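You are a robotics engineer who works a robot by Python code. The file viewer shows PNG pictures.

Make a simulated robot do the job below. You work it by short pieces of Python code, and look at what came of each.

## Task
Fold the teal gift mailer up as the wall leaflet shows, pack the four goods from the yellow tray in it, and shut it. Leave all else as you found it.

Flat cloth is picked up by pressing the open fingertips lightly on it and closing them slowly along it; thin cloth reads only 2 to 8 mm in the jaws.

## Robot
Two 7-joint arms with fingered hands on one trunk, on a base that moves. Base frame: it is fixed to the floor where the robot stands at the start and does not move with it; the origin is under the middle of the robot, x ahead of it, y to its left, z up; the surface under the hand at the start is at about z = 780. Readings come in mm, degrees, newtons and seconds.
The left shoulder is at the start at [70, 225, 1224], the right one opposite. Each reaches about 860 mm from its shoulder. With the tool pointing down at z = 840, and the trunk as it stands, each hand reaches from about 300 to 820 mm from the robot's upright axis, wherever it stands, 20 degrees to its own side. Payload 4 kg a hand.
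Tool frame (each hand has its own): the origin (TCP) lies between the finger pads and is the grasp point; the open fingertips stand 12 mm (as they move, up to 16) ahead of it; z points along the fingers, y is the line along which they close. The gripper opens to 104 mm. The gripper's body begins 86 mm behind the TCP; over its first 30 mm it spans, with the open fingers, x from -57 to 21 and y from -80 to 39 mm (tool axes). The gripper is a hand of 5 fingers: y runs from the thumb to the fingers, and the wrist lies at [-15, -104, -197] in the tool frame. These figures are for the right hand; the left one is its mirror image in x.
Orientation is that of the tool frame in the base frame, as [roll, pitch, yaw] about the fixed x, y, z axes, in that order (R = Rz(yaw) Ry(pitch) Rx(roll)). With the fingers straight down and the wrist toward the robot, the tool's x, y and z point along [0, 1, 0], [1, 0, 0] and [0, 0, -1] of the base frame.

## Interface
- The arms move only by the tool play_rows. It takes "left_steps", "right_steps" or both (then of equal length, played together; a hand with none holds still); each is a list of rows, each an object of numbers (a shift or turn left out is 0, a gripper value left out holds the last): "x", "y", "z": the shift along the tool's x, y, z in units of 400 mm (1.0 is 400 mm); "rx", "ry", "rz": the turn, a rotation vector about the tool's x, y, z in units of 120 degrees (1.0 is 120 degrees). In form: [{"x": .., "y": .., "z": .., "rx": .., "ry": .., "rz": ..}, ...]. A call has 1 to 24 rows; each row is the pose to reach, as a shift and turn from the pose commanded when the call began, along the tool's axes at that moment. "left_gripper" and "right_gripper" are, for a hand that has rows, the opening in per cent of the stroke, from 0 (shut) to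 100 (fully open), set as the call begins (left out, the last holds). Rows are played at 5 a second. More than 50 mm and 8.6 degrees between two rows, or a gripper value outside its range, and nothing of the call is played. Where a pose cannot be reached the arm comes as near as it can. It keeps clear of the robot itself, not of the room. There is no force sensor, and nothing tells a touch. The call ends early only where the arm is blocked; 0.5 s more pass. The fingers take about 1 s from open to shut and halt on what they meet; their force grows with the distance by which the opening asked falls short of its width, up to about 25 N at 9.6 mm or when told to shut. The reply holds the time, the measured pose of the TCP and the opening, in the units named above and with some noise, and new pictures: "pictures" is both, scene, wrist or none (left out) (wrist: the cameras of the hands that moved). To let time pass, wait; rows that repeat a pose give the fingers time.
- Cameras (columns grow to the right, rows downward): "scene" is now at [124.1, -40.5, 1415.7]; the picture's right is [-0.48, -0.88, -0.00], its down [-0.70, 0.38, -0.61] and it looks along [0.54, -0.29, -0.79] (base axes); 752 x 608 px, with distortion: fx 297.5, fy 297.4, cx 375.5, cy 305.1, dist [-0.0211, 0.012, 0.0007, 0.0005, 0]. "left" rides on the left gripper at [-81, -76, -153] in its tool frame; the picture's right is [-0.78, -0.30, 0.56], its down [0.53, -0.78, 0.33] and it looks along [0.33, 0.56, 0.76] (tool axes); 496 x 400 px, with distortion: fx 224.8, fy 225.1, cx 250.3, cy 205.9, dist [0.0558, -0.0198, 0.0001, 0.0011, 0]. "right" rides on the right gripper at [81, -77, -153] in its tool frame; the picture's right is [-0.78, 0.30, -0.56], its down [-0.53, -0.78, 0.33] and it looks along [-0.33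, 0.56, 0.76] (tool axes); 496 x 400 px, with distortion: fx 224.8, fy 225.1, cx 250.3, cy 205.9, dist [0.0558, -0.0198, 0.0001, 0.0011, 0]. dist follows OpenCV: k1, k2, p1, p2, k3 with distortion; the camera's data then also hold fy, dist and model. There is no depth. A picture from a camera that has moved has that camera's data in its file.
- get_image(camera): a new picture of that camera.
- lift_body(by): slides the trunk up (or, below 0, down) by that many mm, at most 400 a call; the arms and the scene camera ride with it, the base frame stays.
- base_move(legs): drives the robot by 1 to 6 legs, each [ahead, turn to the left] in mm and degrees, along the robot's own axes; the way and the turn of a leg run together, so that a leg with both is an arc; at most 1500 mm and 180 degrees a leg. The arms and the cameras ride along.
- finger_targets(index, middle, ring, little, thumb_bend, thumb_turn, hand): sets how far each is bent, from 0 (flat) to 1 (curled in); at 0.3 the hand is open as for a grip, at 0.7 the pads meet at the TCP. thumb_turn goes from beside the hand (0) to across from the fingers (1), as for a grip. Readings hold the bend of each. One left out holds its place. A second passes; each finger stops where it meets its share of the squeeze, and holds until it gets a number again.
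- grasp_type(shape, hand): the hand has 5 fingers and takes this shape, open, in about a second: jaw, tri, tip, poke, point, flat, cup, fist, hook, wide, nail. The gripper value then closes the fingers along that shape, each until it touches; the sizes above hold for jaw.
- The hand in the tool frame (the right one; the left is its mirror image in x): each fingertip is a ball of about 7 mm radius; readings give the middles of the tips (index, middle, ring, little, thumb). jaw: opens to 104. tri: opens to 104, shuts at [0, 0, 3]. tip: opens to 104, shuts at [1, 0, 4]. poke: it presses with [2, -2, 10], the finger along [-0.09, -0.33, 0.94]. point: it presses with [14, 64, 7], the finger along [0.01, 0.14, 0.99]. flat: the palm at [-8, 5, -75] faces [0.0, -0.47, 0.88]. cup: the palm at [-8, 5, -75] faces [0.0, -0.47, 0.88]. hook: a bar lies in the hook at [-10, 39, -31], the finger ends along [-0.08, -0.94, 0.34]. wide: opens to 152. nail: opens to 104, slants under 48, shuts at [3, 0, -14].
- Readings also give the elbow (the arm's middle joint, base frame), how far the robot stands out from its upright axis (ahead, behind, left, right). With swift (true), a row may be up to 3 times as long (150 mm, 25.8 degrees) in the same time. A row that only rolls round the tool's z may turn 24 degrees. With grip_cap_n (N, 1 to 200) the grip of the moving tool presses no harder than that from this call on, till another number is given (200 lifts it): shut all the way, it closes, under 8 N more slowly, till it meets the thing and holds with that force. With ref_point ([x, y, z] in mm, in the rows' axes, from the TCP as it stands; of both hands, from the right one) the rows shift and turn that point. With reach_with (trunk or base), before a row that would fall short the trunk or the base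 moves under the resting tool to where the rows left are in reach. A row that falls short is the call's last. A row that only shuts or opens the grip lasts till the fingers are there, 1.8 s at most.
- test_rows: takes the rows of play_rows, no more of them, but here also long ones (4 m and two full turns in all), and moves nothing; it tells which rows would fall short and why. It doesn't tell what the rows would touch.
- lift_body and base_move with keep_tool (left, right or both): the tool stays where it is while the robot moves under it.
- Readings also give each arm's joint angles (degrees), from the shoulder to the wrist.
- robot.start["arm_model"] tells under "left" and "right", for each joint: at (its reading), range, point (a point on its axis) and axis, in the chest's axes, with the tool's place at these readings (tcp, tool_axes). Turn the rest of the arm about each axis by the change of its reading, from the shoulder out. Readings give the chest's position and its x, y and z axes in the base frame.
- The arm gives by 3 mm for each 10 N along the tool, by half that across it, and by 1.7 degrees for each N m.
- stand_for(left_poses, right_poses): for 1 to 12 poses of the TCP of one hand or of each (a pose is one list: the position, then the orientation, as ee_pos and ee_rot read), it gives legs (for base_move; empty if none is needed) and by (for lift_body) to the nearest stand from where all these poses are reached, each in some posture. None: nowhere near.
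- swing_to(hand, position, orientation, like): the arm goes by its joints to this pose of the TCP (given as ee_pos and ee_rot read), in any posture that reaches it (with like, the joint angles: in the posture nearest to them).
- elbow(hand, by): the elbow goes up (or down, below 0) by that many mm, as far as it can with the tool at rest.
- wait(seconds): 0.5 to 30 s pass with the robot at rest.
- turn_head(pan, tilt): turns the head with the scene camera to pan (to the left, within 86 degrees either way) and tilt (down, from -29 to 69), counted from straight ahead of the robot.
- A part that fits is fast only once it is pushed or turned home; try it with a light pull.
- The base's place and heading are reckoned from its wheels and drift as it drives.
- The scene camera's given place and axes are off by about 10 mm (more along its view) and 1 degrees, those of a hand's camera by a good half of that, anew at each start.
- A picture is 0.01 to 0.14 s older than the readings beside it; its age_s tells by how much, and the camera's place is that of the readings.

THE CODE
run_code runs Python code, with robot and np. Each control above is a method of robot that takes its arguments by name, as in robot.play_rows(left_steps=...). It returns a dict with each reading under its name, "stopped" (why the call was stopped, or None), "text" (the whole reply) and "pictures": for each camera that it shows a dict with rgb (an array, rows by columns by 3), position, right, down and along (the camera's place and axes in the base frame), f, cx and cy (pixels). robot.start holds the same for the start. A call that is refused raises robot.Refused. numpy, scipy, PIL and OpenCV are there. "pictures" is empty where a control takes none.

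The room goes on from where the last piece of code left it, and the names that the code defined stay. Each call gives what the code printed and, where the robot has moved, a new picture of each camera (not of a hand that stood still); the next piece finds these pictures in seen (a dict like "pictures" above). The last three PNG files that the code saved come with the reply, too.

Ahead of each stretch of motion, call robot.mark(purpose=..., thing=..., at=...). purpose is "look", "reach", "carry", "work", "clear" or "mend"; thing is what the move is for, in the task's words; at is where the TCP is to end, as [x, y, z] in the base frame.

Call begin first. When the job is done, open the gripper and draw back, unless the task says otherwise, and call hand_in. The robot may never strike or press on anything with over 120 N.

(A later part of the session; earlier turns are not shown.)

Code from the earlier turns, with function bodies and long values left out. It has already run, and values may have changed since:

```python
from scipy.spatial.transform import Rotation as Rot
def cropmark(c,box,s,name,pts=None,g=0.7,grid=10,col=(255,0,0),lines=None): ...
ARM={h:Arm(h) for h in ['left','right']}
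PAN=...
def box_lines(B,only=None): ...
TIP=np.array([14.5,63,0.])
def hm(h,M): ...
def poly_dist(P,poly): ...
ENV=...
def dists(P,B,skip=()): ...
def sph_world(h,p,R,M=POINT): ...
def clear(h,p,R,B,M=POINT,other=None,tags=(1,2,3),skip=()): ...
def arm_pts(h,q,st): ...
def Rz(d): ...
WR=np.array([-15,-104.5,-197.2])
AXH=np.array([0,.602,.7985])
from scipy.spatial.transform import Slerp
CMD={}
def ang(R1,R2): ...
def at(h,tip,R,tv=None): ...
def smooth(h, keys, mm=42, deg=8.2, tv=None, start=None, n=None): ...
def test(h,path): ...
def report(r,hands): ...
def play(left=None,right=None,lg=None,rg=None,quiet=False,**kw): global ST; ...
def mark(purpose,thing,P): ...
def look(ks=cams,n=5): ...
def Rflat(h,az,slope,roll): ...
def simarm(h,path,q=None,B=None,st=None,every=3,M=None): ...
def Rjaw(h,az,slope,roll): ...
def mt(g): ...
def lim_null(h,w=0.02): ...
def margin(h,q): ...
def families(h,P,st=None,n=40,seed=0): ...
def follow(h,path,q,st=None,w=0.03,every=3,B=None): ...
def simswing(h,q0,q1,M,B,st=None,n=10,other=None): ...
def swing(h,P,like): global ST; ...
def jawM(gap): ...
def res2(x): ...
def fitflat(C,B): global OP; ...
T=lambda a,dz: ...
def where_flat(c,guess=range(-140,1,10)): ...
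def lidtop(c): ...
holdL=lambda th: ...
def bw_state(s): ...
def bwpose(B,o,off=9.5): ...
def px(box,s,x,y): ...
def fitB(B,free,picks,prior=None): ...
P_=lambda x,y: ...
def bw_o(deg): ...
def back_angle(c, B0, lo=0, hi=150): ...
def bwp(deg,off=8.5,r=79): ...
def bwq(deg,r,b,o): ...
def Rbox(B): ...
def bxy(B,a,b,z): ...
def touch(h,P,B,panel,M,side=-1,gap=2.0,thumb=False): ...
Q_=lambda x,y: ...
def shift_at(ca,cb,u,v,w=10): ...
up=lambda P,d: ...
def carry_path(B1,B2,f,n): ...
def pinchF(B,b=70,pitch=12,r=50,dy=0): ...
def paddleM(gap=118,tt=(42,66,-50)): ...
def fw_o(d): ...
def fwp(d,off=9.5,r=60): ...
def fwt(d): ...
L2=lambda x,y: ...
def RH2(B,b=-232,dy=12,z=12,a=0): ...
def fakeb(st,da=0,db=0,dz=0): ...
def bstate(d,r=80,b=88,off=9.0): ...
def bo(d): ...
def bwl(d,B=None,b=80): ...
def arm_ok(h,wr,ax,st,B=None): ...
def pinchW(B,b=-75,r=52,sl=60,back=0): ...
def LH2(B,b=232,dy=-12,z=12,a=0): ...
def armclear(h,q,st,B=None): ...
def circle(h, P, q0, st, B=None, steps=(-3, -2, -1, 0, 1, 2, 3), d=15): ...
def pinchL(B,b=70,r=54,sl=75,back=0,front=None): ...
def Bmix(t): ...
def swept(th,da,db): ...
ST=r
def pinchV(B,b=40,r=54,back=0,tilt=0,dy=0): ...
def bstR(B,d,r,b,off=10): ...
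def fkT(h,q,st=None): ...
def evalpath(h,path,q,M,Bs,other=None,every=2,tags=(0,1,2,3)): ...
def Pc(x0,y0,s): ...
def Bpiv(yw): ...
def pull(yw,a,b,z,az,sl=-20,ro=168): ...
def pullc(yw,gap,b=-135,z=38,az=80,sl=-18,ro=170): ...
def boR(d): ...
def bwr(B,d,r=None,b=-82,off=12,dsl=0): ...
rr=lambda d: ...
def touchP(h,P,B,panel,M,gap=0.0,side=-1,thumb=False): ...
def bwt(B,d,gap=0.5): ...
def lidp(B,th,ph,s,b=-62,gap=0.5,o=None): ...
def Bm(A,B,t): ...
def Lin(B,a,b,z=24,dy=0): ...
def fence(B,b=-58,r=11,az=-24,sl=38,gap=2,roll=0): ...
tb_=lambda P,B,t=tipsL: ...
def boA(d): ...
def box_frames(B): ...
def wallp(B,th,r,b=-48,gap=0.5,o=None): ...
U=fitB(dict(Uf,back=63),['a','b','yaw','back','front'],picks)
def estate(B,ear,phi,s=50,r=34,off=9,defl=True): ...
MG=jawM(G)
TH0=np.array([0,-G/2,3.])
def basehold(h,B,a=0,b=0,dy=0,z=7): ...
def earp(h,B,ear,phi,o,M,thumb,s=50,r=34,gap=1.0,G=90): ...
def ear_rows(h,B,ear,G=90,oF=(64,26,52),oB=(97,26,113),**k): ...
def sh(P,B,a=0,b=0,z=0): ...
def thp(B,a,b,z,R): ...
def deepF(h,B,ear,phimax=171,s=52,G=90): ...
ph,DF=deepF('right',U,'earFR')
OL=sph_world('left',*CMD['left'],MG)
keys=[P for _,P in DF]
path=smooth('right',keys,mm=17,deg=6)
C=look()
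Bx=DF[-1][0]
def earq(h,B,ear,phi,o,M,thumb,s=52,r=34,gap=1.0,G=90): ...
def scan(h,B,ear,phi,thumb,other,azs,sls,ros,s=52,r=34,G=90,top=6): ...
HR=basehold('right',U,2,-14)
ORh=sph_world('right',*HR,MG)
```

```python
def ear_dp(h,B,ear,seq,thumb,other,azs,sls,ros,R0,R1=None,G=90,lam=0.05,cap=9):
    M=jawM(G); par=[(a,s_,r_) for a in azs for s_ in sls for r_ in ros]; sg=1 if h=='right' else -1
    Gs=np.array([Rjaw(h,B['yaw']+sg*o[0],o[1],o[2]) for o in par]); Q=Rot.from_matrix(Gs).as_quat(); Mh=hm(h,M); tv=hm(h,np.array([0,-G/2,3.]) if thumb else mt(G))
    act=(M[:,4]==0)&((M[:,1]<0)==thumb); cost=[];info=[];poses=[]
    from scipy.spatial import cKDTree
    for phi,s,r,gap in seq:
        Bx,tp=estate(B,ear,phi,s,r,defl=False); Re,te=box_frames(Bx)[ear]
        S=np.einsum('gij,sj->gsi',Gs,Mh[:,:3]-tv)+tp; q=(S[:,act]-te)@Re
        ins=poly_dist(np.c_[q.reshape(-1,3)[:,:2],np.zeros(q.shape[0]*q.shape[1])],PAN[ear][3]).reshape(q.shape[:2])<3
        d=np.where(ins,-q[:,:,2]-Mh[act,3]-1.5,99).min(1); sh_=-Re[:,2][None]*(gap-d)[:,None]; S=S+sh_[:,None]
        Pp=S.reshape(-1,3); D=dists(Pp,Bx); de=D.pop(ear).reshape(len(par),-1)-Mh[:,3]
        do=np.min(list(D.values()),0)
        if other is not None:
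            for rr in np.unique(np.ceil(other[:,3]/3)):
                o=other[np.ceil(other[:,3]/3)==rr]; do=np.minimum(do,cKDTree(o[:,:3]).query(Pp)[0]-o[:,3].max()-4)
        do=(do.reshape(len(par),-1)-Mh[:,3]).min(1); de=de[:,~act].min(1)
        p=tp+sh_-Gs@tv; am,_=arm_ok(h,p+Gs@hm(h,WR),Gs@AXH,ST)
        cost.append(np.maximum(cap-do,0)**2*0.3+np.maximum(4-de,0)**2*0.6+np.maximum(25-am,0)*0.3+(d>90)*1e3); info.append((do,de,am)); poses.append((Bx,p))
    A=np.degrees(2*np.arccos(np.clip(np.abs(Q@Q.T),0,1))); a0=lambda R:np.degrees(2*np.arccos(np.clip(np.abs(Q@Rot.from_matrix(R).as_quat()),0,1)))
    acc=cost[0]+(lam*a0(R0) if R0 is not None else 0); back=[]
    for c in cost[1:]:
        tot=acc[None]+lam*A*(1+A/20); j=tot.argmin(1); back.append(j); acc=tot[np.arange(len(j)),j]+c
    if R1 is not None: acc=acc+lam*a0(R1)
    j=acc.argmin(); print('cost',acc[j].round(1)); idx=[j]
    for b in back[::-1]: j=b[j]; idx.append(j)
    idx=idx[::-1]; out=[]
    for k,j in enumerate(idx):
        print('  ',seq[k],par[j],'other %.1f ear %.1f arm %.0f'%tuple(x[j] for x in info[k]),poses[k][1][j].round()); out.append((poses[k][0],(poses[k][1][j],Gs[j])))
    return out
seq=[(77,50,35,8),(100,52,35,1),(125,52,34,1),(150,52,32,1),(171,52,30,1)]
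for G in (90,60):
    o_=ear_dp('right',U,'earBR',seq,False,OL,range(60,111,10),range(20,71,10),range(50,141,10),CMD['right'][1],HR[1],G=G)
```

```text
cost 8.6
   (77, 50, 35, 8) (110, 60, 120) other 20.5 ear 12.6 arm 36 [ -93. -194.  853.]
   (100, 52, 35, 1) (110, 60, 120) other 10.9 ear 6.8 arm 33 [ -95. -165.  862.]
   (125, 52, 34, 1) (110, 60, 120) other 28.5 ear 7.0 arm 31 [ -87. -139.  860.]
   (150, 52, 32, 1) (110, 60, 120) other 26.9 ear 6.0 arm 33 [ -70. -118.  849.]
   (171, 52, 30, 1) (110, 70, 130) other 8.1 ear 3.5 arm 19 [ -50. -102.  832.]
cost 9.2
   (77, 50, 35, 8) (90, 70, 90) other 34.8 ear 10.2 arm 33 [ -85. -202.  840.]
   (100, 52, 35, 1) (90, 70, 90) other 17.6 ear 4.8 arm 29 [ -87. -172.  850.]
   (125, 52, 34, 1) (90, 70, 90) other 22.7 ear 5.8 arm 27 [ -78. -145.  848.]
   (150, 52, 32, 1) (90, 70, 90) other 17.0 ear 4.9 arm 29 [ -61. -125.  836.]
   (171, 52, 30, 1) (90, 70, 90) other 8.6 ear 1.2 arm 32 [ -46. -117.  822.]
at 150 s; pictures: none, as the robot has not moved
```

```python
from scipy.spatial import cKDTree
from scipy.optimize import least_squares
def cl_vec(h,P,B,M,other=None,skip=()):
    S=sph_world(h,*P,M); d=np.min(list(dists(S[:,:3],B,skip).values()),0)
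    if other is not None: d=np.minimum(d,(np.linalg.norm(S[:,None,:3]-other[None,:,:3],axis=2)-other[None,:,3]).min(1)-3)
    return d-S[:,3]
def optpath(h,keys,n,B,M,other=None,marg=12,skip=(),start=None,it=25,wc=3.0,ramp=2.0,verbose=True):
    # keys: initial guess; first pose = start, last key fixed.  other/B/M may be lists (one per row)
    P0=CMD[h] if start is None else start; init=smooth(h,keys,start=P0,n=n); P1=init[-1]
    g=lambda X,i:(X[i] if isinstance(X,list) else X)
    mg=[min(marg,max(cl_vec(h,P0,g(B,0),g(M,0),g(other,0),skip).min(),0)+marg*(i+1)/ramp,max(cl_vec(h,P1,g(B,n-1),g(M,n-1),g(other,n-1),skip).min(),0)+marg*(n-1-i)/ramp) for i in range(n)]
    def poses(x):
        x=x.reshape(-1,6); return [(init[i][0]+x[i,:3],Rot.from_rotvec(x[i,3:]/280).as_matrix()@init[i][1]) for i in range(n-1)]+[P1]
    def cres(i,P): 
        d=cl_vec(h,P,g(B,i),g(M,i),g(other,i),skip); return np.sqrt((np.maximum(mg[i]-d,0)**4).sum()**.5+1e-9)*wc
    def sres(Ps):
        A=[P0]+Ps; V=np.array([np.r_[b[0]-a[0],Rot.from_matrix(b[1]@a[1].T).as_rotvec()*280] for a,b in zip(A[:-1],A[1:])])
        return np.r_[V.ravel()*0.5,np.diff(V,axis=0).ravel()*0.8,V[0]*0.3,V[-1]*0.3]
    def f(x):
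        Ps=poses(x); return np.r_[sres(Ps),[cres(i,Ps[i]) for i in range(n-1)]]
    def J(x):
        Ps=poses(x); s0=sres(Ps); c0=[cres(i,Ps[i]) for i in range(n-1)]; Jm=np.zeros((len(s0)+n-1,len(x)))
        for k in range(len(x)):
            i=k//6; y=x[6*i:6*i+6].copy(); y[k%6]+=0.3; Q=list(Ps); Q[i]=(init[i][0]+y[:3],Rot.from_rotvec(y[3:]/280).as_matrix()@init[i][1])
            Jm[:len(s0),k]=(sres(Q)-s0)/0.3
            if c0[i]>1e-2: Jm[len(s0)+i,k]=(cres(i,Q[i])-c0[i])/0.3
        return Jm
    s=least_squares(f,np.zeros(6*(n-1)),jac=J,max_nfev=it); Ps=poses(s.x)
    if verbose: showpath(h,Ps,B,M,other,skip,P0)
    return Ps
def showpath(h,Ps,B,M,other=None,skip=(),P0=None):
    g=lambda X,i:(X[i] if isinstance(X,list) else X); A=[CMD[h] if P0 is None else P0]+list(Ps)
    for i,P in enumerate(Ps):
        print('  ',i,P[0].round(),'d %.0f %.1f'%(np.linalg.norm(P[0]-A[i][0]),ang(P[1],A[i][1])),clear(h,*P,g(B,i),g(M,i),other=g(other,i),tags=(0,1,2,3),skip=skip)[:2])
k1=earp('right',dict(U,front=76.2),'earFR',150,(97,26,51),MG,True,r=34,gap=1.5)[1]
k1=earq('right',U,'earFR',150,(97,27,52),MG,True,r=34,gap=1.5)[1]
k2=earq('right',U,'earFR',125,(98,33,60),MG,True,s=54,r=46,gap=1.5)[1]
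k3=earq('right',U,'earFR',102,(100,39,68),MG,True,s=54,r=58,gap=2)[1]
oB=lambda p:(np.interp(p,[77,170],[108,104]),np.interp(p,[77,170],[54,64]),np.interp(p,[77,170],[112,122]))
DB=[earq('right',U,'earBR',p,oB(p),MG,False,s=52,r=r,gap=g_) for p,r,g_ in [(77,36,5),(92,35,1),(110,35,1),(128,34,1),(145,33,1),(159,31,1),(170,30,1)]]
showpath('right',[k1,k2,k3],U,MG,OL,skip=('earFR',))
up=(DB[0][1][0]+[0,-5,35],DB[0][1][1])
import time;t0=time.time()
mid=optpath('right',[up,DB[0][1]],7,U,MG,OL,marg=8,start=k3); print(time.time()-t0)
showpath('right',[P for _,P in DB[1:]],[b for b,_ in DB[1:]],MG,OL,skip=('earBR',),P0=DB[0][1])
```

```text
0 [-121.  -99.  852.] d 20 8.3 [(11.7, 'earBR', 1), (16.9, 'other', 0)]
   1 [-115. -118.  864.] d 23 9.6 [(7.8, 'earBR', 1), (34.0, 'other', 0)]
   2 [-121. -139.  872.] d 23 9.2 [(4.4, 'earBR', 1), (46.8, 'front', 0)]
   0 [-125. -155.  875.] d 17 5.6 [(3.5, 'earBR', 0), (3.5, 'earFR', 0)]
   1 [-127. -170.  876.] d 14 6.0 [(7.8, 'earBR', 0), (15.9, 'earFR', 0)]
   2 [-125. -182.  875.] d 13 6.2 [(10.4, 'earBR', 1), (25.3, 'earFR', 0)]
   3 [-122. -193.  872.] d 12 6.2 [(12.0, 'earBR', 0), (31.5, 'earFR', 0)]
   4 [-116. -200.  868.] d 10 6.1 [(7.4, 'earBR', 0), (33.6, 'earFR', 0)]
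   5 [-107. -201.  861.] d 11 5.8 [(7.5, 'earBR', 0), (30.7, 'earFR', 0)]
   6 [ -97. -196.  855.] d 13 5.3 [(5.7, 'earBR', 0), (24.6, 'earFR', 0)]
4.218876123428345
   0 [ -98. -176.  860.] d 21 2.7 [(8.6, 'earFR', 0), (47.8, 'back', 1)]
   1 [ -93. -155.  862.] d 22 3.3 [(15.0, 'earFR', 0), (45.2, 'back', 1)]
   2 [ -84. -135.  859.] d 22 3.3 [(31.7, 'earFR', 1), (41.4, 'back', 1)]
   3 [ -72. -119.  852.] d 21 3.1 [(32.1, 'back', 1), (35.3, 'other', 2)]
   4 [ -61. -109.  842.] d 18 2.5 [(20.6, 'back', 1), (26.2, 'other', 2)]
   5 [ -51. -105.  833.] d 14 2.0 [(9.7, 'back', 1), (18.8, 'other', 1)]
at 150 s; pictures: none, as the robot has not moved
```

```python
path=smooth('right',[k1,k2,k3]+mid,mm=24,deg=8.2); print(len(path))
follow('right',path+[P for _,P in DB[1:]],np.array(ST['right_joint angles']))
print(test('right',path+[P for _,P in DB[1:]]))
mark('reach','back right ear of the mailer',path[-1])
play(right=path)
C=look()
cropmark(C['scene'],(200,220,500,440),3.4,'s.png',lines=box_lines(U),grid=0)
cropmark(C['right'],(0,0,496,400),2.0,'r.png',lines=box_lines(U),grid=0)
cropmark(C['left'],(0,0,496,400),2.0,'l.png',lines=box_lines(U),grid=0)
```

```text
9
   0 [  4.  32. -47. 100. -11.  13.  79.] err 0.0 elbow [-450. -496.  938.] (66, 'table')
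   3 [ 16.  48. -57. 119.   2. -21.  90.] err 0.0 elbow [-412. -571. 1005.] (109, 'torso')
   6 [ 20.  51. -55. 127.  17. -48.  95.] err 0.0 elbow [-401. -583. 1023.] (115, 'torso')
   9 [ 27.  39. -56. 122.  22. -72.  98.] err 0.0 elbow [-353. -531.  992.] (98, 'torso')
   12 [ 33.  23. -59. 112.  15. -87. 103.] err 0.0 elbow [-306. -447.  969.] (72, 'torso')
   14 [ 35.  17. -61. 103.  13. -88. 104.] err 0.0 elbow [-293. -416.  966.] (63, 'torso')
every row is in reach
stopped: None t 152.1 chest z 1222.2
  right tcp [ -96.7 -198.1  854.6] off [ 0.3 -1.7 -0.2] 0.3 deg w 76.4 idx [ -53.3 -203.   844.7] thumb [-140.8 -182.7  862.7] elbow [-358. -561. 1014.] 
     q [28.6, 45.5, -57.7, 121.7, 25.4, -63.1, 97.8] bend [0.41, 0.41, 0.41, 0.42, 0.41, 0.99]
at 152 s; pictures: scene, right, s.png, r.png, l.png
```

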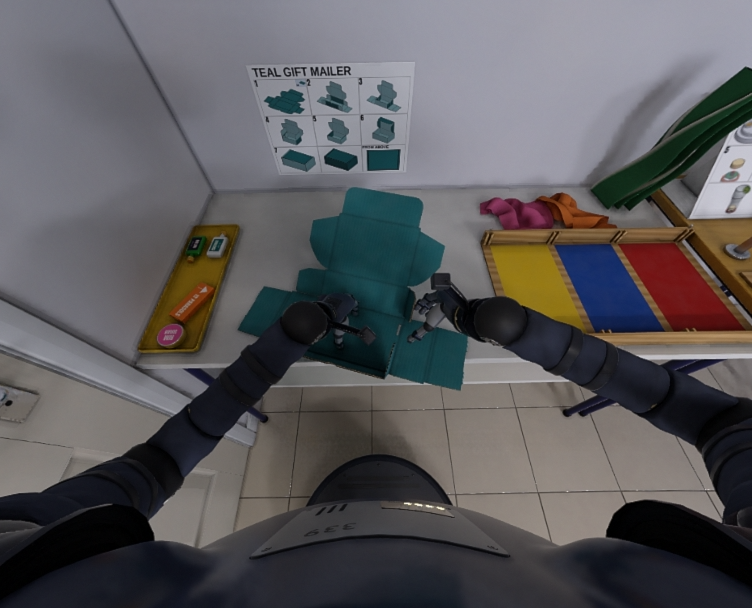

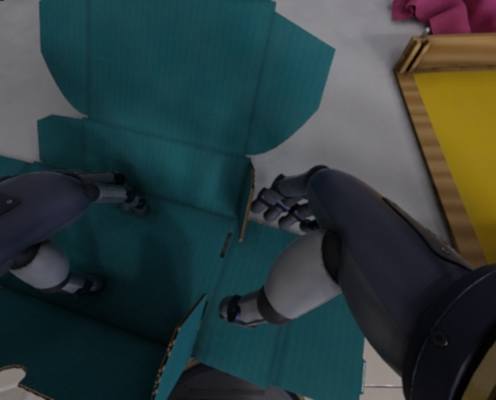

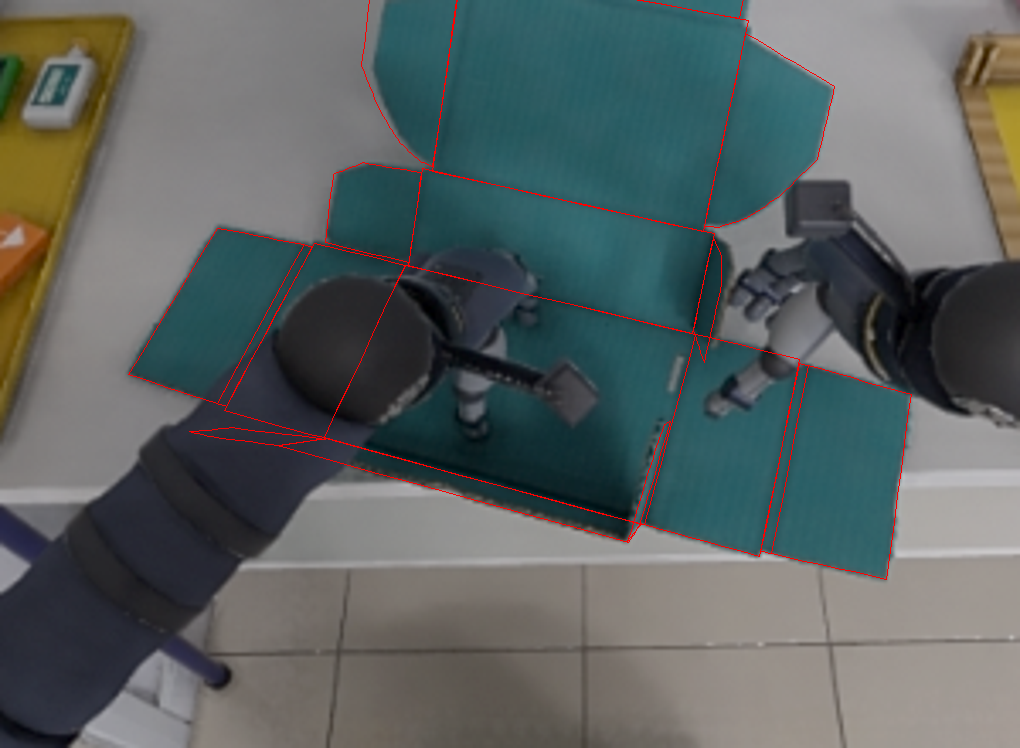

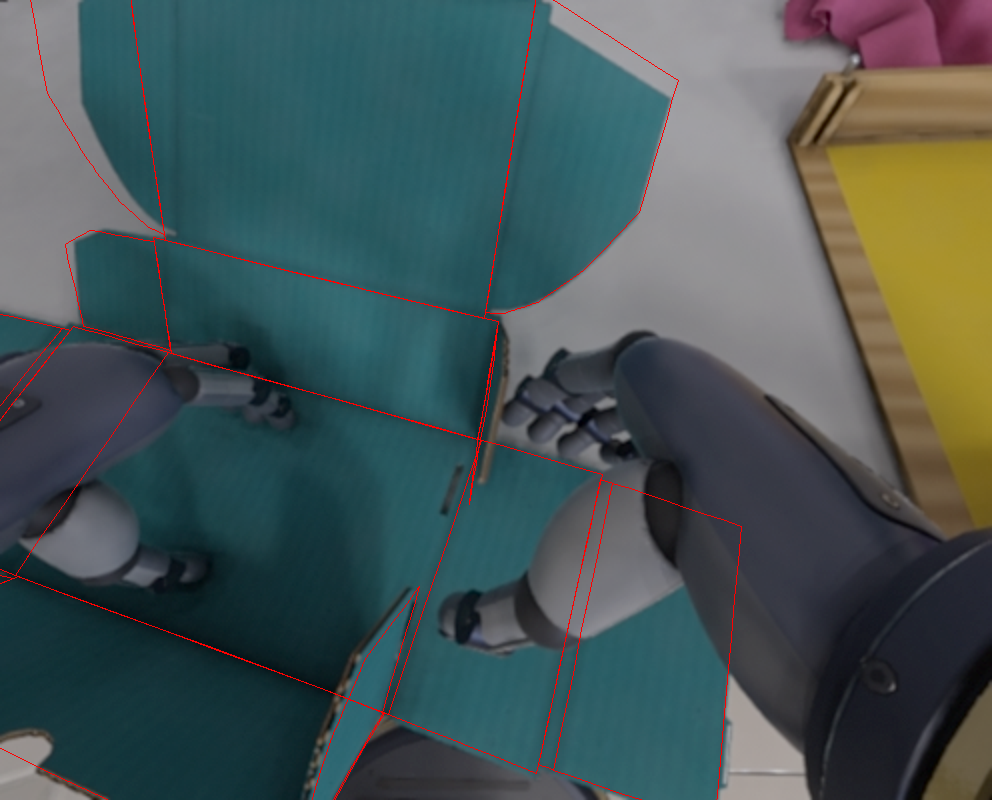

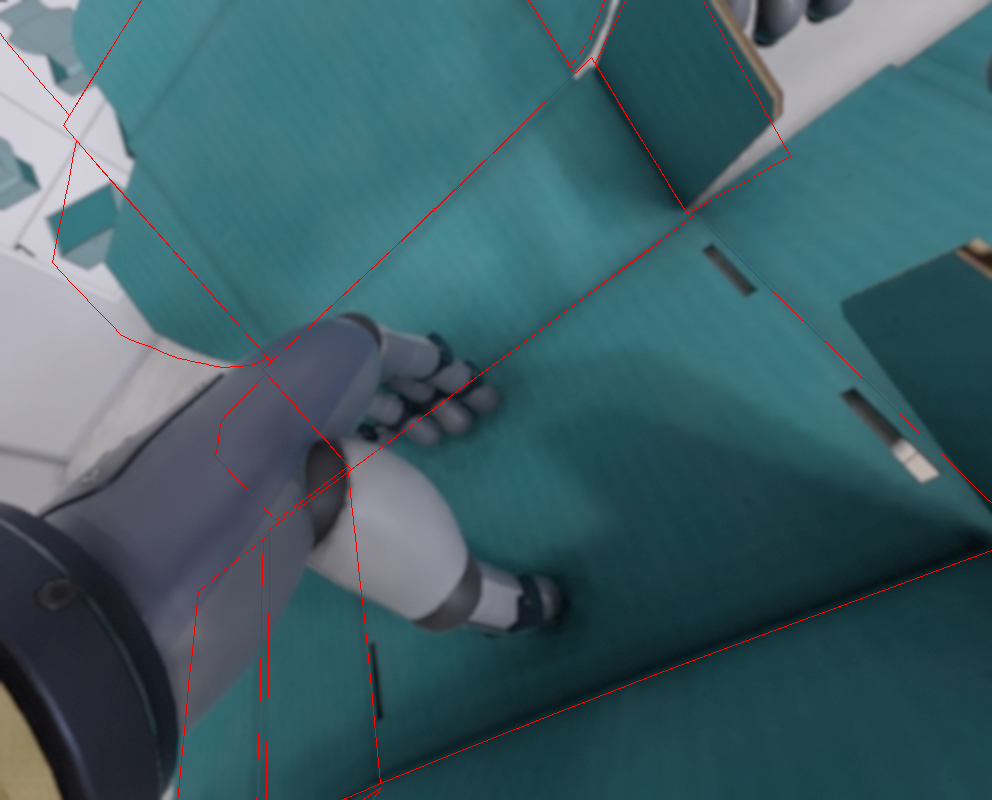

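```python
Lp=lambda x,y:np.array([x/2-0.5,y/2-0.5])
picks=[(C['right'],'dustR',(265,-168),Lp(670,99)),(C['right'],'dustR',(215,-168),Lp(640,212)),(C['right'],'dustR',(288,-102.5),Lp(550,25)),
       (C['right'],'dustL',(215,168),Lp(84,104)),(C['right'],'earBR',(77,-180),Lp(484,483)),(C['right'],'earFR',(-77,-180),Lp(409,588)),
       (C['left'],'earBR',(77,-180),Lp(781,113)),(C['left'],'earFR',(-77,-180),Lp(842,303)),(C['left'],'earBR',(77,-110.5),Lp(690,210)),(C['right'],'back',(149.7,-110.5),Lp(501,316))]
Bn=fitB(U,['back','lid','earBR','earFR','front'],picks)
cropmark(C['right'],(0,0,496,400),2.0,'r.png',lines=box_lines(Bn),grid=0)
cropmark(C['left'],(0,0,496,400),2.0,'l.png',lines=box_lines(Bn),grid=0)
```

```text
{'a': -78.8, 'b': -52.6, 'yaw': -17.1, 'back': 37.5, 'front': 58.2, 'earFR': 89.7, 'earFL': -8.0, 'earBR': 73.6, 'lid': 2.5} res [1.  2.6 1.9 1.  1.5 0.9 0.5 2.1 2.5 2.1]
at 152 s; pictures: r.png, l.png
```

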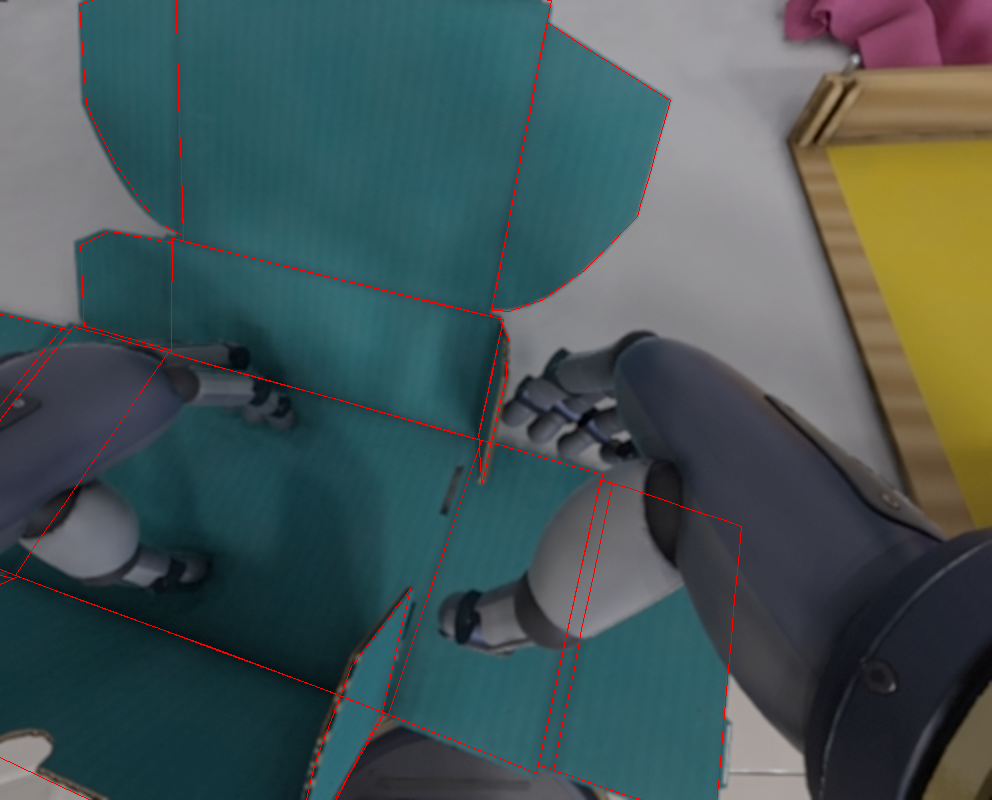

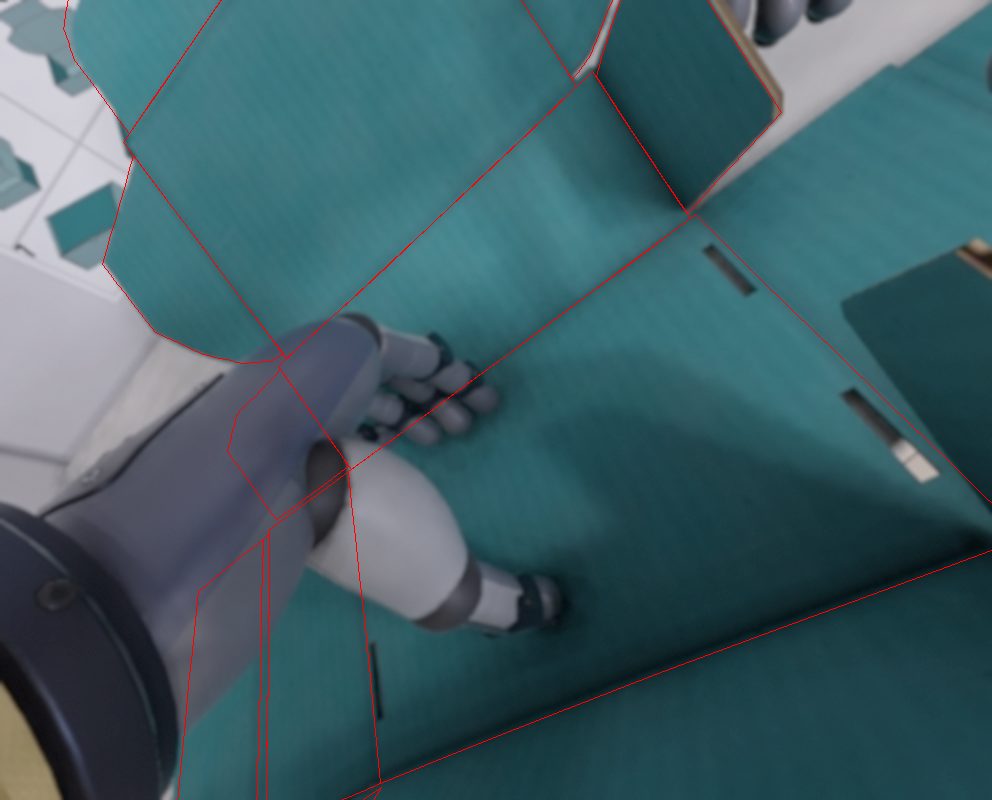

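```python
U.update(back=38.0,front=59.0,earFR=90,earBR=74,lid=2)
print(np.round(box_frames(U)['earBR'][0].T@(CMD['right'][0]+CMD['right'][1]@mt(90)-box_frames(U)['earBR'][1])))
seq=[(85,51,30,1),(105,52,32,1),(125,52,32,1),(150,53,31,1),(171,53,29,1)]
o_=ear_dp('right',U,'earBR',seq,False,OL,range(80,121,5),range(35,71,5),range(90,141,5),CMD['right'][1],HR[1],G=90,lam=0.08)
follow('right',[P for _,P in o_],np.array(ST['right_joint angles']),every=1)
print(ARM['right'].rng)
```

```text
[ 103. -169.  -24.]
cost 4.8
   (85, 51, 30, 1) (105, 55, 105) other 21.0 ear 6.5 arm 50 [ -95. -188.  852.]
   (105, 52, 32, 1) (105, 55, 105) other 9.9 ear 7.9 arm 47 [ -91. -167.  859.]
   (125, 52, 32, 1) (100, 60, 100) other 12.4 ear 8.6 arm 39 [ -83. -144.  853.]
   (150, 53, 31, 1) (95, 60, 95) other 24.7 ear 5.5 arm 40 [ -67. -122.  838.]
   (171, 53, 29, 1) (90, 60, 90) other 7.3 ear 3.8 arm 41 [ -55. -115.  821.]
   0 [ 28.  44. -59. 121.  21. -61.  96.] err 0.0 elbow [-361. -554. 1007.] (107, 'torso')
   1 [ 29.  40. -59. 121.  20. -65.  96.] err 0.0 elbow [-350. -536.  997.] (101, 'torso')
   2 [ 30.  33. -61. 118.  12. -72.  96.] err 0.0 elbow [-333. -503.  981.] (89, 'torso')
   3 [ 30.  28. -63. 113.   7. -70.  96.] err 0.0 elbow [-329. -478.  967.] (80, 'torso')
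   4 [ 28.  26. -63. 109.   2. -67.  97.] err 0.0 elbow [-332. -464.  959.] (74, 'torso')
[[ -66.  170.]
 [ -23.  147.]
 [-147.  147.]
 [   2.  144.]
 [-164.  164.]
 [-115.  115.]
 [-172.  172.]]
at 152 s; pictures: none, as the robot has not moved
```

```python
oB=lambda p:(np.interp(p,[85,105,171],[106,105,90]),np.interp(p,[85,125],[55,60]),np.interp(p,[85,105,171],[109,107,90]))
DB=[earq('right',U,'earBR',p,oB(p),MG,False,s=s_,r=r,gap=g_) for p,s_,r,g_ in [(82,52,30,1),(98,52,31,1),(115,52,32,1),(132,52,32,1),(147,53,31,1),(160,53,30,1),(171,53,29,1)]]
path=[P for _,P in DB]
showpath('right',path,[b for b,_ in DB],MG,OL,skip=('earBR',))
print(test('right',path))
mark('work','back right ear of the mailer',path[-1])
play(right=path)
C=look(); Bx=DB[-1][0]
cropmark(C['right'],(0,0,496,400),2.0,'r.png',lines=box_lines(Bx),grid=0)
cropmark(C['left'],(0,0,496,400),2.0,'l.png',lines=box_lines(Bx),grid=0)
```

```text
0 [ -94. -189.  853.] d 8 2.1 [(22.0, 'earFR', 0), (42.9, 'outR', 0)]
   1 [ -92. -173.  858.] d 17 1.8 [(11.4, 'earFR', 0), (48.8, 'back', 1)]
   2 [ -87. -154.  857.] d 19 2.8 [(11.8, 'earFR', 0), (45.9, 'back', 0)]
   3 [ -78. -137.  851.] d 21 2.6 [(18.9, 'earFR', 1), (38.3, 'back', 0)]
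   4 [ -69. -124.  840.] d 19 1.9 [(27.7, 'back', 0), (28.6, 'earFR', 1)]
   5 [ -60. -117.  829.] d 16 1.7 [(15.6, 'back', 0), (27.9, 'base', 0)]
   6 [ -55. -115.  821.] d 10 1.4 [(7.3, 'back', 0), (21.7, 'table', 0)]
every row is in reach
stopped: None t 154.0 chest z 1222.7
  right tcp [ -56.  -115.6  821.7] off [-0.7 -1.1  0.9] 0.3 deg w 76.2 idx [ -11.5 -120.9  821.2] thumb [-100.7 -100.1  818.9] elbow [-322. -470.  967.] 
     q [30.5, 26.9, -65.9, 108.6, 1.7, -67.2, 99.6] bend [0.41, 0.41, 0.41, 0.42, 0.41, 0.99]
at 154 s; pictures: scene, right, r.png, l.png
```

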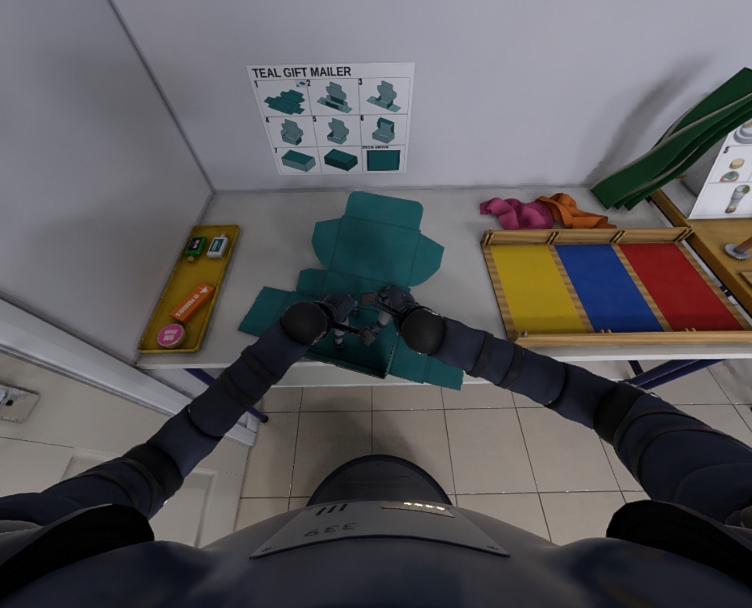

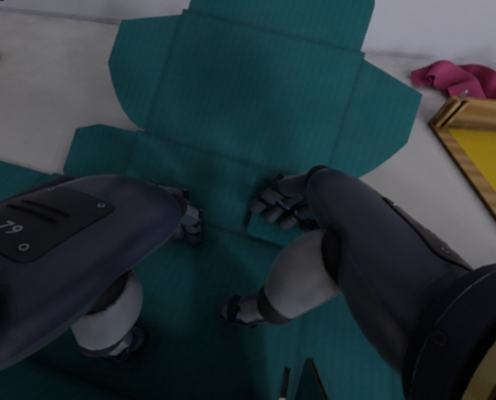

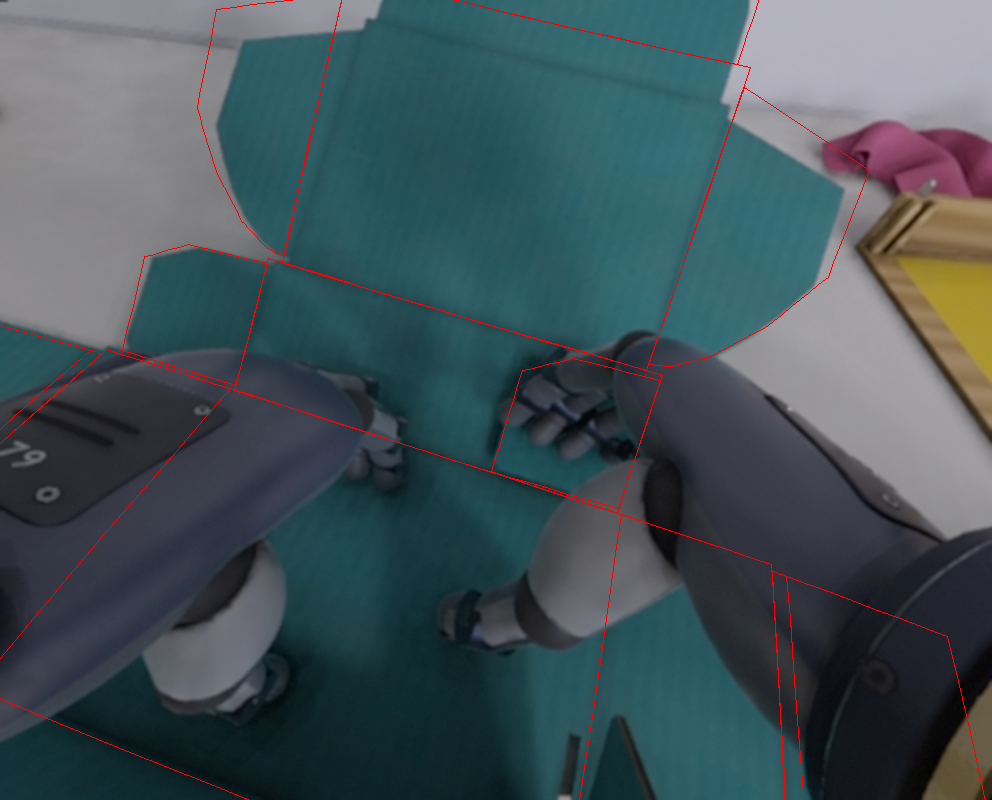

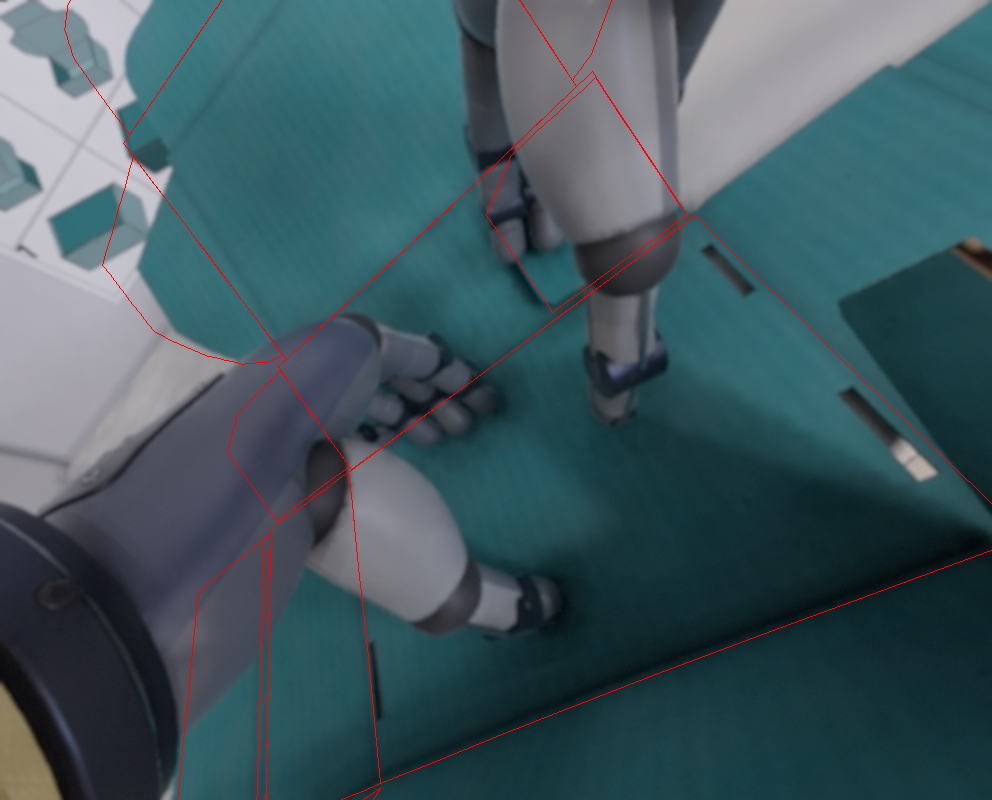

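```python
picks=[(C['right'],'dustR',(265,-168),Lp(845,189)),(C['right'],'dustR',(288,-102.5),Lp(728,121)),(C['right'],'dustL',(265,168),Lp(243,42)),
       (C['right'],'dustL',(215,168),Lp(217,124)),(C['right'],'earBR',(77,-180),Lp(491,465)),(C['right'],'earBL',(131,180),Lp(152,257)),(C['right'],'earBL',(144.5,157),Lp(196,247)),
       (C['left'],'dustL',(215,168),Lp(139,267)),(C['left'],'dustL',(265,168),Lp(173,170)),(C['left'],'earBR',(77,-180),Lp(550,312)),(C['right'],'lid',(149.7,102.5),Lp(290,261))]
Bn=fitB(Bx,['back','lid','earBR'],picks)
def com(B):
    m=0;s=np.zeros(3)
    for n,(R,t) in box_frames(B).items():
        p=np.array(PAN[n][3],float); x,y=p.T; cr=x*np.roll(y,-1)-np.roll(x,-1)*y; A=cr.sum()/2; c=np.array([((x+np.roll(x,-1))*cr).sum(),((y+np.roll(y,-1))*cr).sum(),0])/(6*A)
        m+=abs(A); s+=abs(A)*(R@c+t)
    R,t=box_frames(B)['base']; return (R.T@(s/m-t)).round(1)
print(com(dict(Bn,earBR=88)),com(dict(Bn,earBR=88,back=63)))
cropmark(C['right'],(0,0,496,400),2.0,'r.png',lines=box_lines(Bn),grid=0)
```

```text
{'a': -78.8, 'b': -52.6, 'yaw': -17.1, 'back': 35.6, 'front': 59.0, 'earFR': 90, 'earFL': -8.0, 'earBR': 176.0, 'lid': -3.7} res [ 1.8  2.   1.2  1.6  2.1  1.8  1.7 37.4 52.9  1.8  2.9]
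[67.7  1.6 37.2] [47.5  1.6 55.3]
at 154 s; pictures: r.png
```

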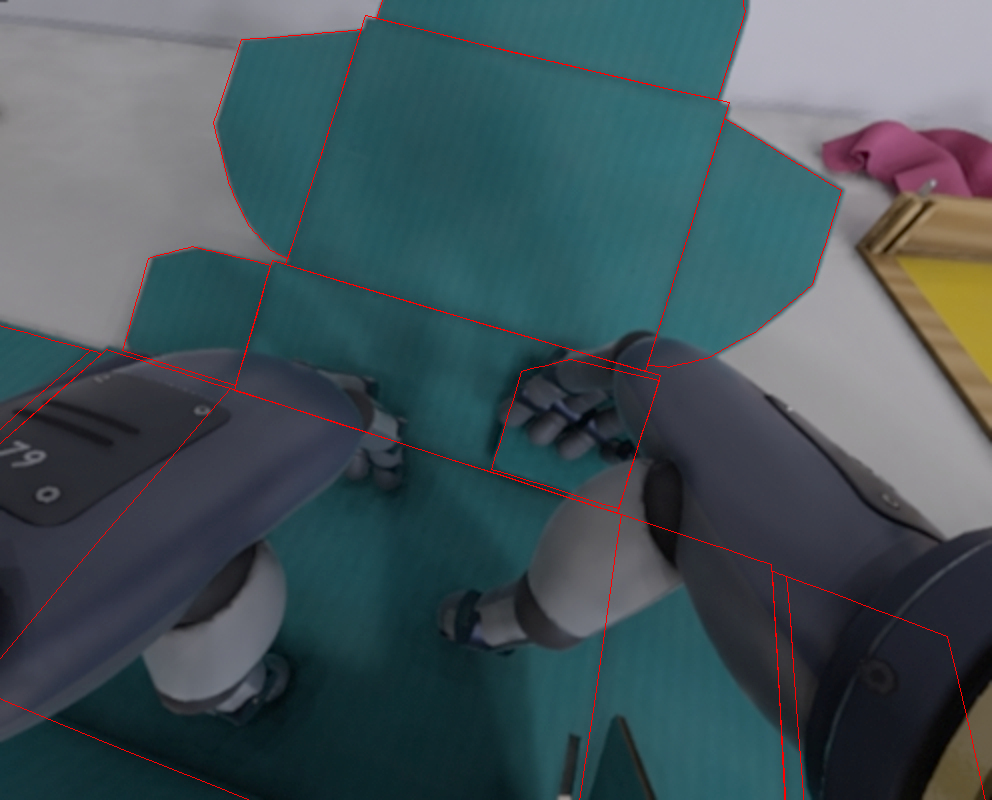

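```python
Bn=fitB(Bx,['back','lid','earBR'],[p for i,p in enumerate(picks) if i not in (7,8)])
U.update(back=round(Bn['back']),lid=round(Bn['lid']),earBR=89,earBL=0)
HR=basehold('right',U,-3,-18); ORh=sph_world('right',*HR,MG)
seq=[(0,54,54,4),(20,53,50,0.5),(45,52,42,1),(70,52,35,1),(95,52,32,1),(120,53,30,1),(148,54,28,1),(171,54,27,1)]
oL=ear_dp('left',U,'earBL',seq,False,ORh,range(50,121,10),range(20,71,10),range(70,161,10),CMD['left'][1],Rjaw('left',U['yaw']-64,26,52),G=90,lam=0.05,cap=8)
q=np.array(ST['left_joint angles'])
for f_ in families('left',oL[0][1]): print(f_.round(),arm_pts('left',f_,ST)[1].round(),armclear('left',f_,ST))
```

```text
{'a': -78.8, 'b': -52.6, 'yaw': -17.1, 'back': 33.9, 'front': 59.0, 'earFR': 90, 'earFL': -8.0, 'earBR': 175.1, 'lid': -1.1} res [2.  2.1 1.  0.8 2.1 1.2 0.5 1.5 2.8]
cost 8.3
   (0, 54, 54, 4) (110, 40, 160) other 7.4 ear 7.4 arm 25 [ 73.  48. 832.]
   (20, 53, 50, 0.5) (110, 40, 160) other 27.1 ear 5.5 arm 32 [ 56.  53. 852.]
   (45, 52, 42, 1) (110, 40, 160) other 36.1 ear 7.2 arm 32 [ 37.  51. 863.]
   (70, 52, 35, 1) (110, 40, 160) other 38.4 ear 10.2 arm 32 [ 19.  43. 872.]
   (95, 52, 32, 1) (110, 40, 160) other 41.9 ear 11.3 arm 31 [  6.  28. 879.]
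   (120, 53, 30, 1) (110, 40, 160) other 42.6 ear 10.5 arm 32 [ -4.   5. 880.]
   (148, 54, 28, 1) (110, 40, 160) other 26.6 ear 7.4 arm 33 [ -7. -22. 869.]
   (171, 54, 27, 1) (110, 40, 160) other 10.1 ear 3.7 arm 35 [ -1. -39. 851.]
[  65.   27.  -74.   48.  -92.   72. -125.] [-200.  243. 1099.] [(104, 'torso'), (110, 'handle')]
[ 60.  25. -60.  48.  77. -77.  54.] [-207.  234. 1076.] [(99, 'torso'), (109, 'handle')]
[  56.   22.  -49.   48. -112.   81. -127.] [-212.  223. 1060.] [(94, 'torso'), (116, 'handle')]
[ 48.   8.  -7.  48.  29. -94.  41.] [-222.  153. 1018.] [(67, 'torso'), (181, 'handle')]
[ 50.  -7.  27.  48.  -6. -98.  26.] [-214.   82. 1028.] [(47, 'torso'), (194, 'table')]
[ 66. -19.  76.  48. -52. -88.   8.] [-187.   24. 1097.] [(42, 'torso'), (204, 'table')]
[  64.  -18.   72.   48.  131.   89. -171.] [-190.   26. 1090.] [(42, 'torso'), (204, 'table')]
at 154 s; pictures: none, as the robot has not moved
```

```python
seq=[(0,58,54,3),(20,56,50,0.5),(45,53,42,1),(70,52,35,1),(95,52,32,1),(120,53,30,1),(148,54,28,1),(171,54,27,1)]
oL=ear_dp('left',U,'earBL',seq,False,ORh,range(50,121,10),range(15,61,10),range(70,151,10),CMD['left'][1],Rjaw('left',U['yaw']-64,26,52),G=90,lam=0.09,cap=7)
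follow('left',[P for _,P in oL],np.array([48,8,-7,48,29,-94,41.]),every=1)
UL=dict(U,earBL=89)
seq=[(-8,52,34,6),(20,52,34,0.5),(50,52,34,1),(80,52,34,1),(110,52,33,1),(140,52,31,1),(171,52,28,1)]
oF=ear_dp('left',UL,'earFL',seq,True,ORh,range(40,111,10),range(15,56,10),range(20,101,10),oL[-1][1][1],Rjaw('left',U['yaw']-78,10,70),G=90,lam=0.07,cap=9)
follow('left',[P for _,P in oF],np.array([0,8,-7,100,0,0,41.]),every=1)
```

```text
cost 13.6
   (0, 58, 54, 3) (90, 45, 130) other 7.1 ear 4.4 arm 37 [ 59.  57. 828.]
   (20, 56, 50, 0.5) (90, 45, 130) other 20.5 ear 3.0 arm 34 [ 45.  60. 841.]
   (45, 53, 42, 1) (90, 45, 130) other 31.7 ear 4.8 arm 32 [ 26.  58. 853.]
   (70, 52, 35, 1) (90, 45, 130) other 40.9 ear 8.9 arm 30 [  7.  49. 863.]
   (95, 52, 32, 1) (90, 45, 130) other 47.3 ear 11.5 arm 29 [ -7.  31. 871.]
   (120, 53, 30, 1) (90, 45, 130) other 37.5 ear 12.0 arm 29 [-17.   7. 870.]
   (148, 54, 28, 1) (90, 45, 120) other 16.7 ear 7.4 arm 38 [-23. -16. 852.]
   (171, 54, 27, 1) (80, 45, 100) other 7.8 ear 4.1 arm 55 [-23. -26. 827.]
   0 [ 29.  11.  -3.  75.  36. -82.  36.] err 0.0 elbow [-303.  176.  950.] (54, 'torso')
   1 [ 27.  13.  -3.  81.  38. -84.  38.] err 0.0 elbow [-313.  187.  946.] (56, 'torso')
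   2 [ 25.  15.  -5.  87.  39. -86.  42.] err 0.0 elbow [-327.  198.  941.] (57, 'torso')
   3 [ 22.  17.  -6.  93.  41. -87.  46.] err 0.0 elbow [-339.  206.  937.] (57, 'torso')
   4 [ 21.  18.  -9.  98.  41. -88.  51.] err 0.0 elbow [-347.  210.  935.] (57, 'torso')
   5 [ 20.  17. -13. 100.  40. -87.  55.] err 0.0 elbow [-350.  208.  933.] (56, 'torso')
   6 [ 17.  18. -15.  99.  43. -77.  47.] err 0.0 elbow [-366.  210.  927.] (54, 'torso')
   7 [ 10.  19. -16.  99.  46. -59.  33.] err 0.0 elbow [-403.  214.  917.] (51, 'torso')
cost 8.7
   (-8, 52, 34, 6) (60, 45, 50) other 11.1 ear 3.9 arm 49 [-100.  123.  819.]
   (20, 52, 34, 0.5) (60, 45, 50) other 26.8 ear 7.0 arm 50 [-74. 117. 835.]
   (50, 52, 34, 1) (60, 45, 50) other 38.0 ear 11.1 arm 52 [-57. 101. 848.]
   (80, 52, 34, 1) (60, 45, 50) other 28.7 ear 11.5 arm 55 [-50.  75. 856.]
   (110, 52, 33, 1) (60, 45, 50) other 15.0 ear 8.6 arm 58 [-56.  49. 857.]
   (140, 52, 31, 1) (70, 45, 50) other 9.0 ear 5.9 arm 51 [-74.  21. 849.]
   (171, 52, 28, 1) (90, 45, 60) other 8.8 ear 3.2 arm 44 [-98.   2. 830.]
   0 [ 12.  68. -55.  97.  13.  23.  72.] err 0.0 elbow [-434.  413. 1088.] (-50, 'handle')
   1 [ 20.  67. -59.  96.   9.  21.  78.] err 0.0 elbow [-416.  411. 1090.] (-45, 'handle')
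   2 [ 25.  66. -62.  97.   7.  18.  82.] err 0.0 elbow [-402.  407. 1089.] (-41, 'handle')
   3 [ 28.  64. -64.  99.   7.  14.  83.] err 0.0 elbow [-392.  402. 1084.] (-37, 'handle')
   4 [ 26.  62. -63. 102.   7.   9.  81.] err 0.0 elbow [-390.  395. 1072.] (-40, 'handle')
   5 [ 38.  60. -77.  99.   3.  16.  84.] err 0.0 elbow [-360.  390. 1083.] (-29, 'handle')
   6 [ 53.  56. -95.  92.  -5.  28.  98.] err 0.0 elbow [-314.  374. 1101.] (-8, 'handle')
at 154 s; pictures: none, as the robot has not moved
```

```python
rel=[earq('right',U,'earBR',p,o,MG,False,s=s_,r=r,gap=1.5) for p,o,s_,r in [(156,(90,61,90),54,33),(136,(90,62,90),55,42),(116,(90,63,90),56,52),(98,(90,65,90),57,62)]]
showpath('right',[P for _,P in rel],[b for b,_ in rel],MG,OL,skip=('earBR',))
R4=rel[-1][1]
L0=oL[0][1]; Rb=Rz(U['yaw'])
Lpre=(L0[0]+Rb@np.array([0,22,1.]),L0[1])
HRup=(HR[0]+[0,0,30],HR[1])
n=13
Lk=[(CMD['left'][0]+[0,8,45],CMD['left'][1]),(Lpre[0]+Rb@np.array([-45,-40,60.]),Slerp([0,1],Rot.from_matrix([CMD['left'][1],L0[1]]))(0.65).as_matrix()),Lpre]
Lp_=optpath('left',Lk,n,U,MG,None,marg=14,ramp=1.5)
oth=[sph_world('left',*Lp_[max(i-1,0)],MG) for i in range(n-1)]
Rk=[(R4[0]+[0,0,28],R4[1]),(HR[0]+[0,-20,95],HR[1]),HRup]
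Rp_=optpath('right',Rk,n-2,U,MG,oth,marg=14,start=R4,ramp=2)
```

```text
0 [ -58. -119.  832.] d 13 1.0 [(19.6, 'back', 0), (28.5, 'other', 2)]
   1 [ -66. -134.  852.] d 26 1.0 [(29.0, 'earFR', 1), (38.2, 'back', 0)]
   2 [ -70. -157.  866.] d 27 1.0 [(26.5, 'earFR', 1), (49.4, 'back', 0)]
   3 [ -63. -166.  870.] d 13 2.0 [(35.2, 'earFR', 0), (50.1, 'back', 0)]
   0 [-65. -31. 800.] d 20 4.2 [(8.7, 'base', 0), (10.3, 'table', 0)]
   1 [-55. -19. 811.] d 19 4.5 [(18.1, 'base', 0), (19.7, 'table', 0)]
   2 [-45.  -7. 820.] d 18 4.6 [(25.1, 'base', 0), (26.7, 'back', 0)]
   3 [-35.   5. 827.] d 18 4.7 [(28.6, 'back', 0), (30.8, 'base', 0)]
   4 [-24.  18. 834.] d 18 4.7 [(29.8, 'back', 0), (30.6, 'earBL', 0)]
   5 [-14.  30. 841.] d 18 4.8 [(30.5, 'earBL', 0), (31.6, 'back', 0)]
   6 [ -2.  43. 846.] d 18 4.8 [(30.4, 'earBL', 0), (33.4, 'back', 0)]
   7 [  9.  55. 851.] d 18 4.8 [(29.2, 'earBL', 1), (40.0, 'back', 0)]
   8 [ 21.  67. 855.] d 17 4.8 [(26.3, 'earBL', 1), (45.2, 'outL', 0)]
   9 [ 34.  77. 856.] d 16 4.7 [(22.1, 'earBL', 0), (43.8, 'table', 0)]
   10 [ 46.  85. 854.] d 15 4.7 [(17.5, 'earBL', 0), (39.0, 'table', 0)]
   11 [ 58.  87. 846.] d 14 4.6 [(11.9, 'earBL', 0), (28.6, 'table', 0)]
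   12 [ 65.  78. 829.] d 21 4.5 [(7.7, 'earBL', 0), (8.1, 'table', 0)]
   0 [ -60. -161.  884.] d 16 2.3 [(6.5, 'earBR', 0), (44.4, 'earFR', 0)]
   1 [ -59. -154.  894.] d 12 2.4 [(13.3, 'earBR', 0), (49.7, 'earFR', 0)]
   2 [ -62. -145.  896.] d 9 2.3 [(14.0, 'earBR', 0), (45.8, 'other', 3)]
   3 [ -66. -136.  893.] d 11 2.3 [(13.8, 'earBR', 0), (27.8, 'other', 3)]
   4 [ -70. -126.  886.] d 13 2.3 [(15.8, 'earBR', 0), (16.8, 'other', 3)]
   5 [ -74. -116.  877.] d 15 2.4 [(13.9, 'earBR', 0), (18.3, 'other', 3)]
   6 [ -77. -106.  865.] d 16 2.4 [(15.2, 'earBR', 0), (32.6, 'other', 3)]
   7 [-80. -96. 852.] d 16 2.4 [(19.9, 'earBR', 0), (54.8, 'other', 3)]
   8 [-82. -86. 840.] d 16 2.3 [(26.2, 'earBR', 1), (47.5, 'base', 0)]
   9 [-85. -77. 827.] d 16 2.3 [(33.1, 'earBR', 1), (34.9, 'base', 0)]
   10 [-87. -69. 815.] d 15 2.1 [(23.2, 'base', 0), (24.8, 'table', 0)]
at 154 s; pictures: none, as the robot has not moved
```

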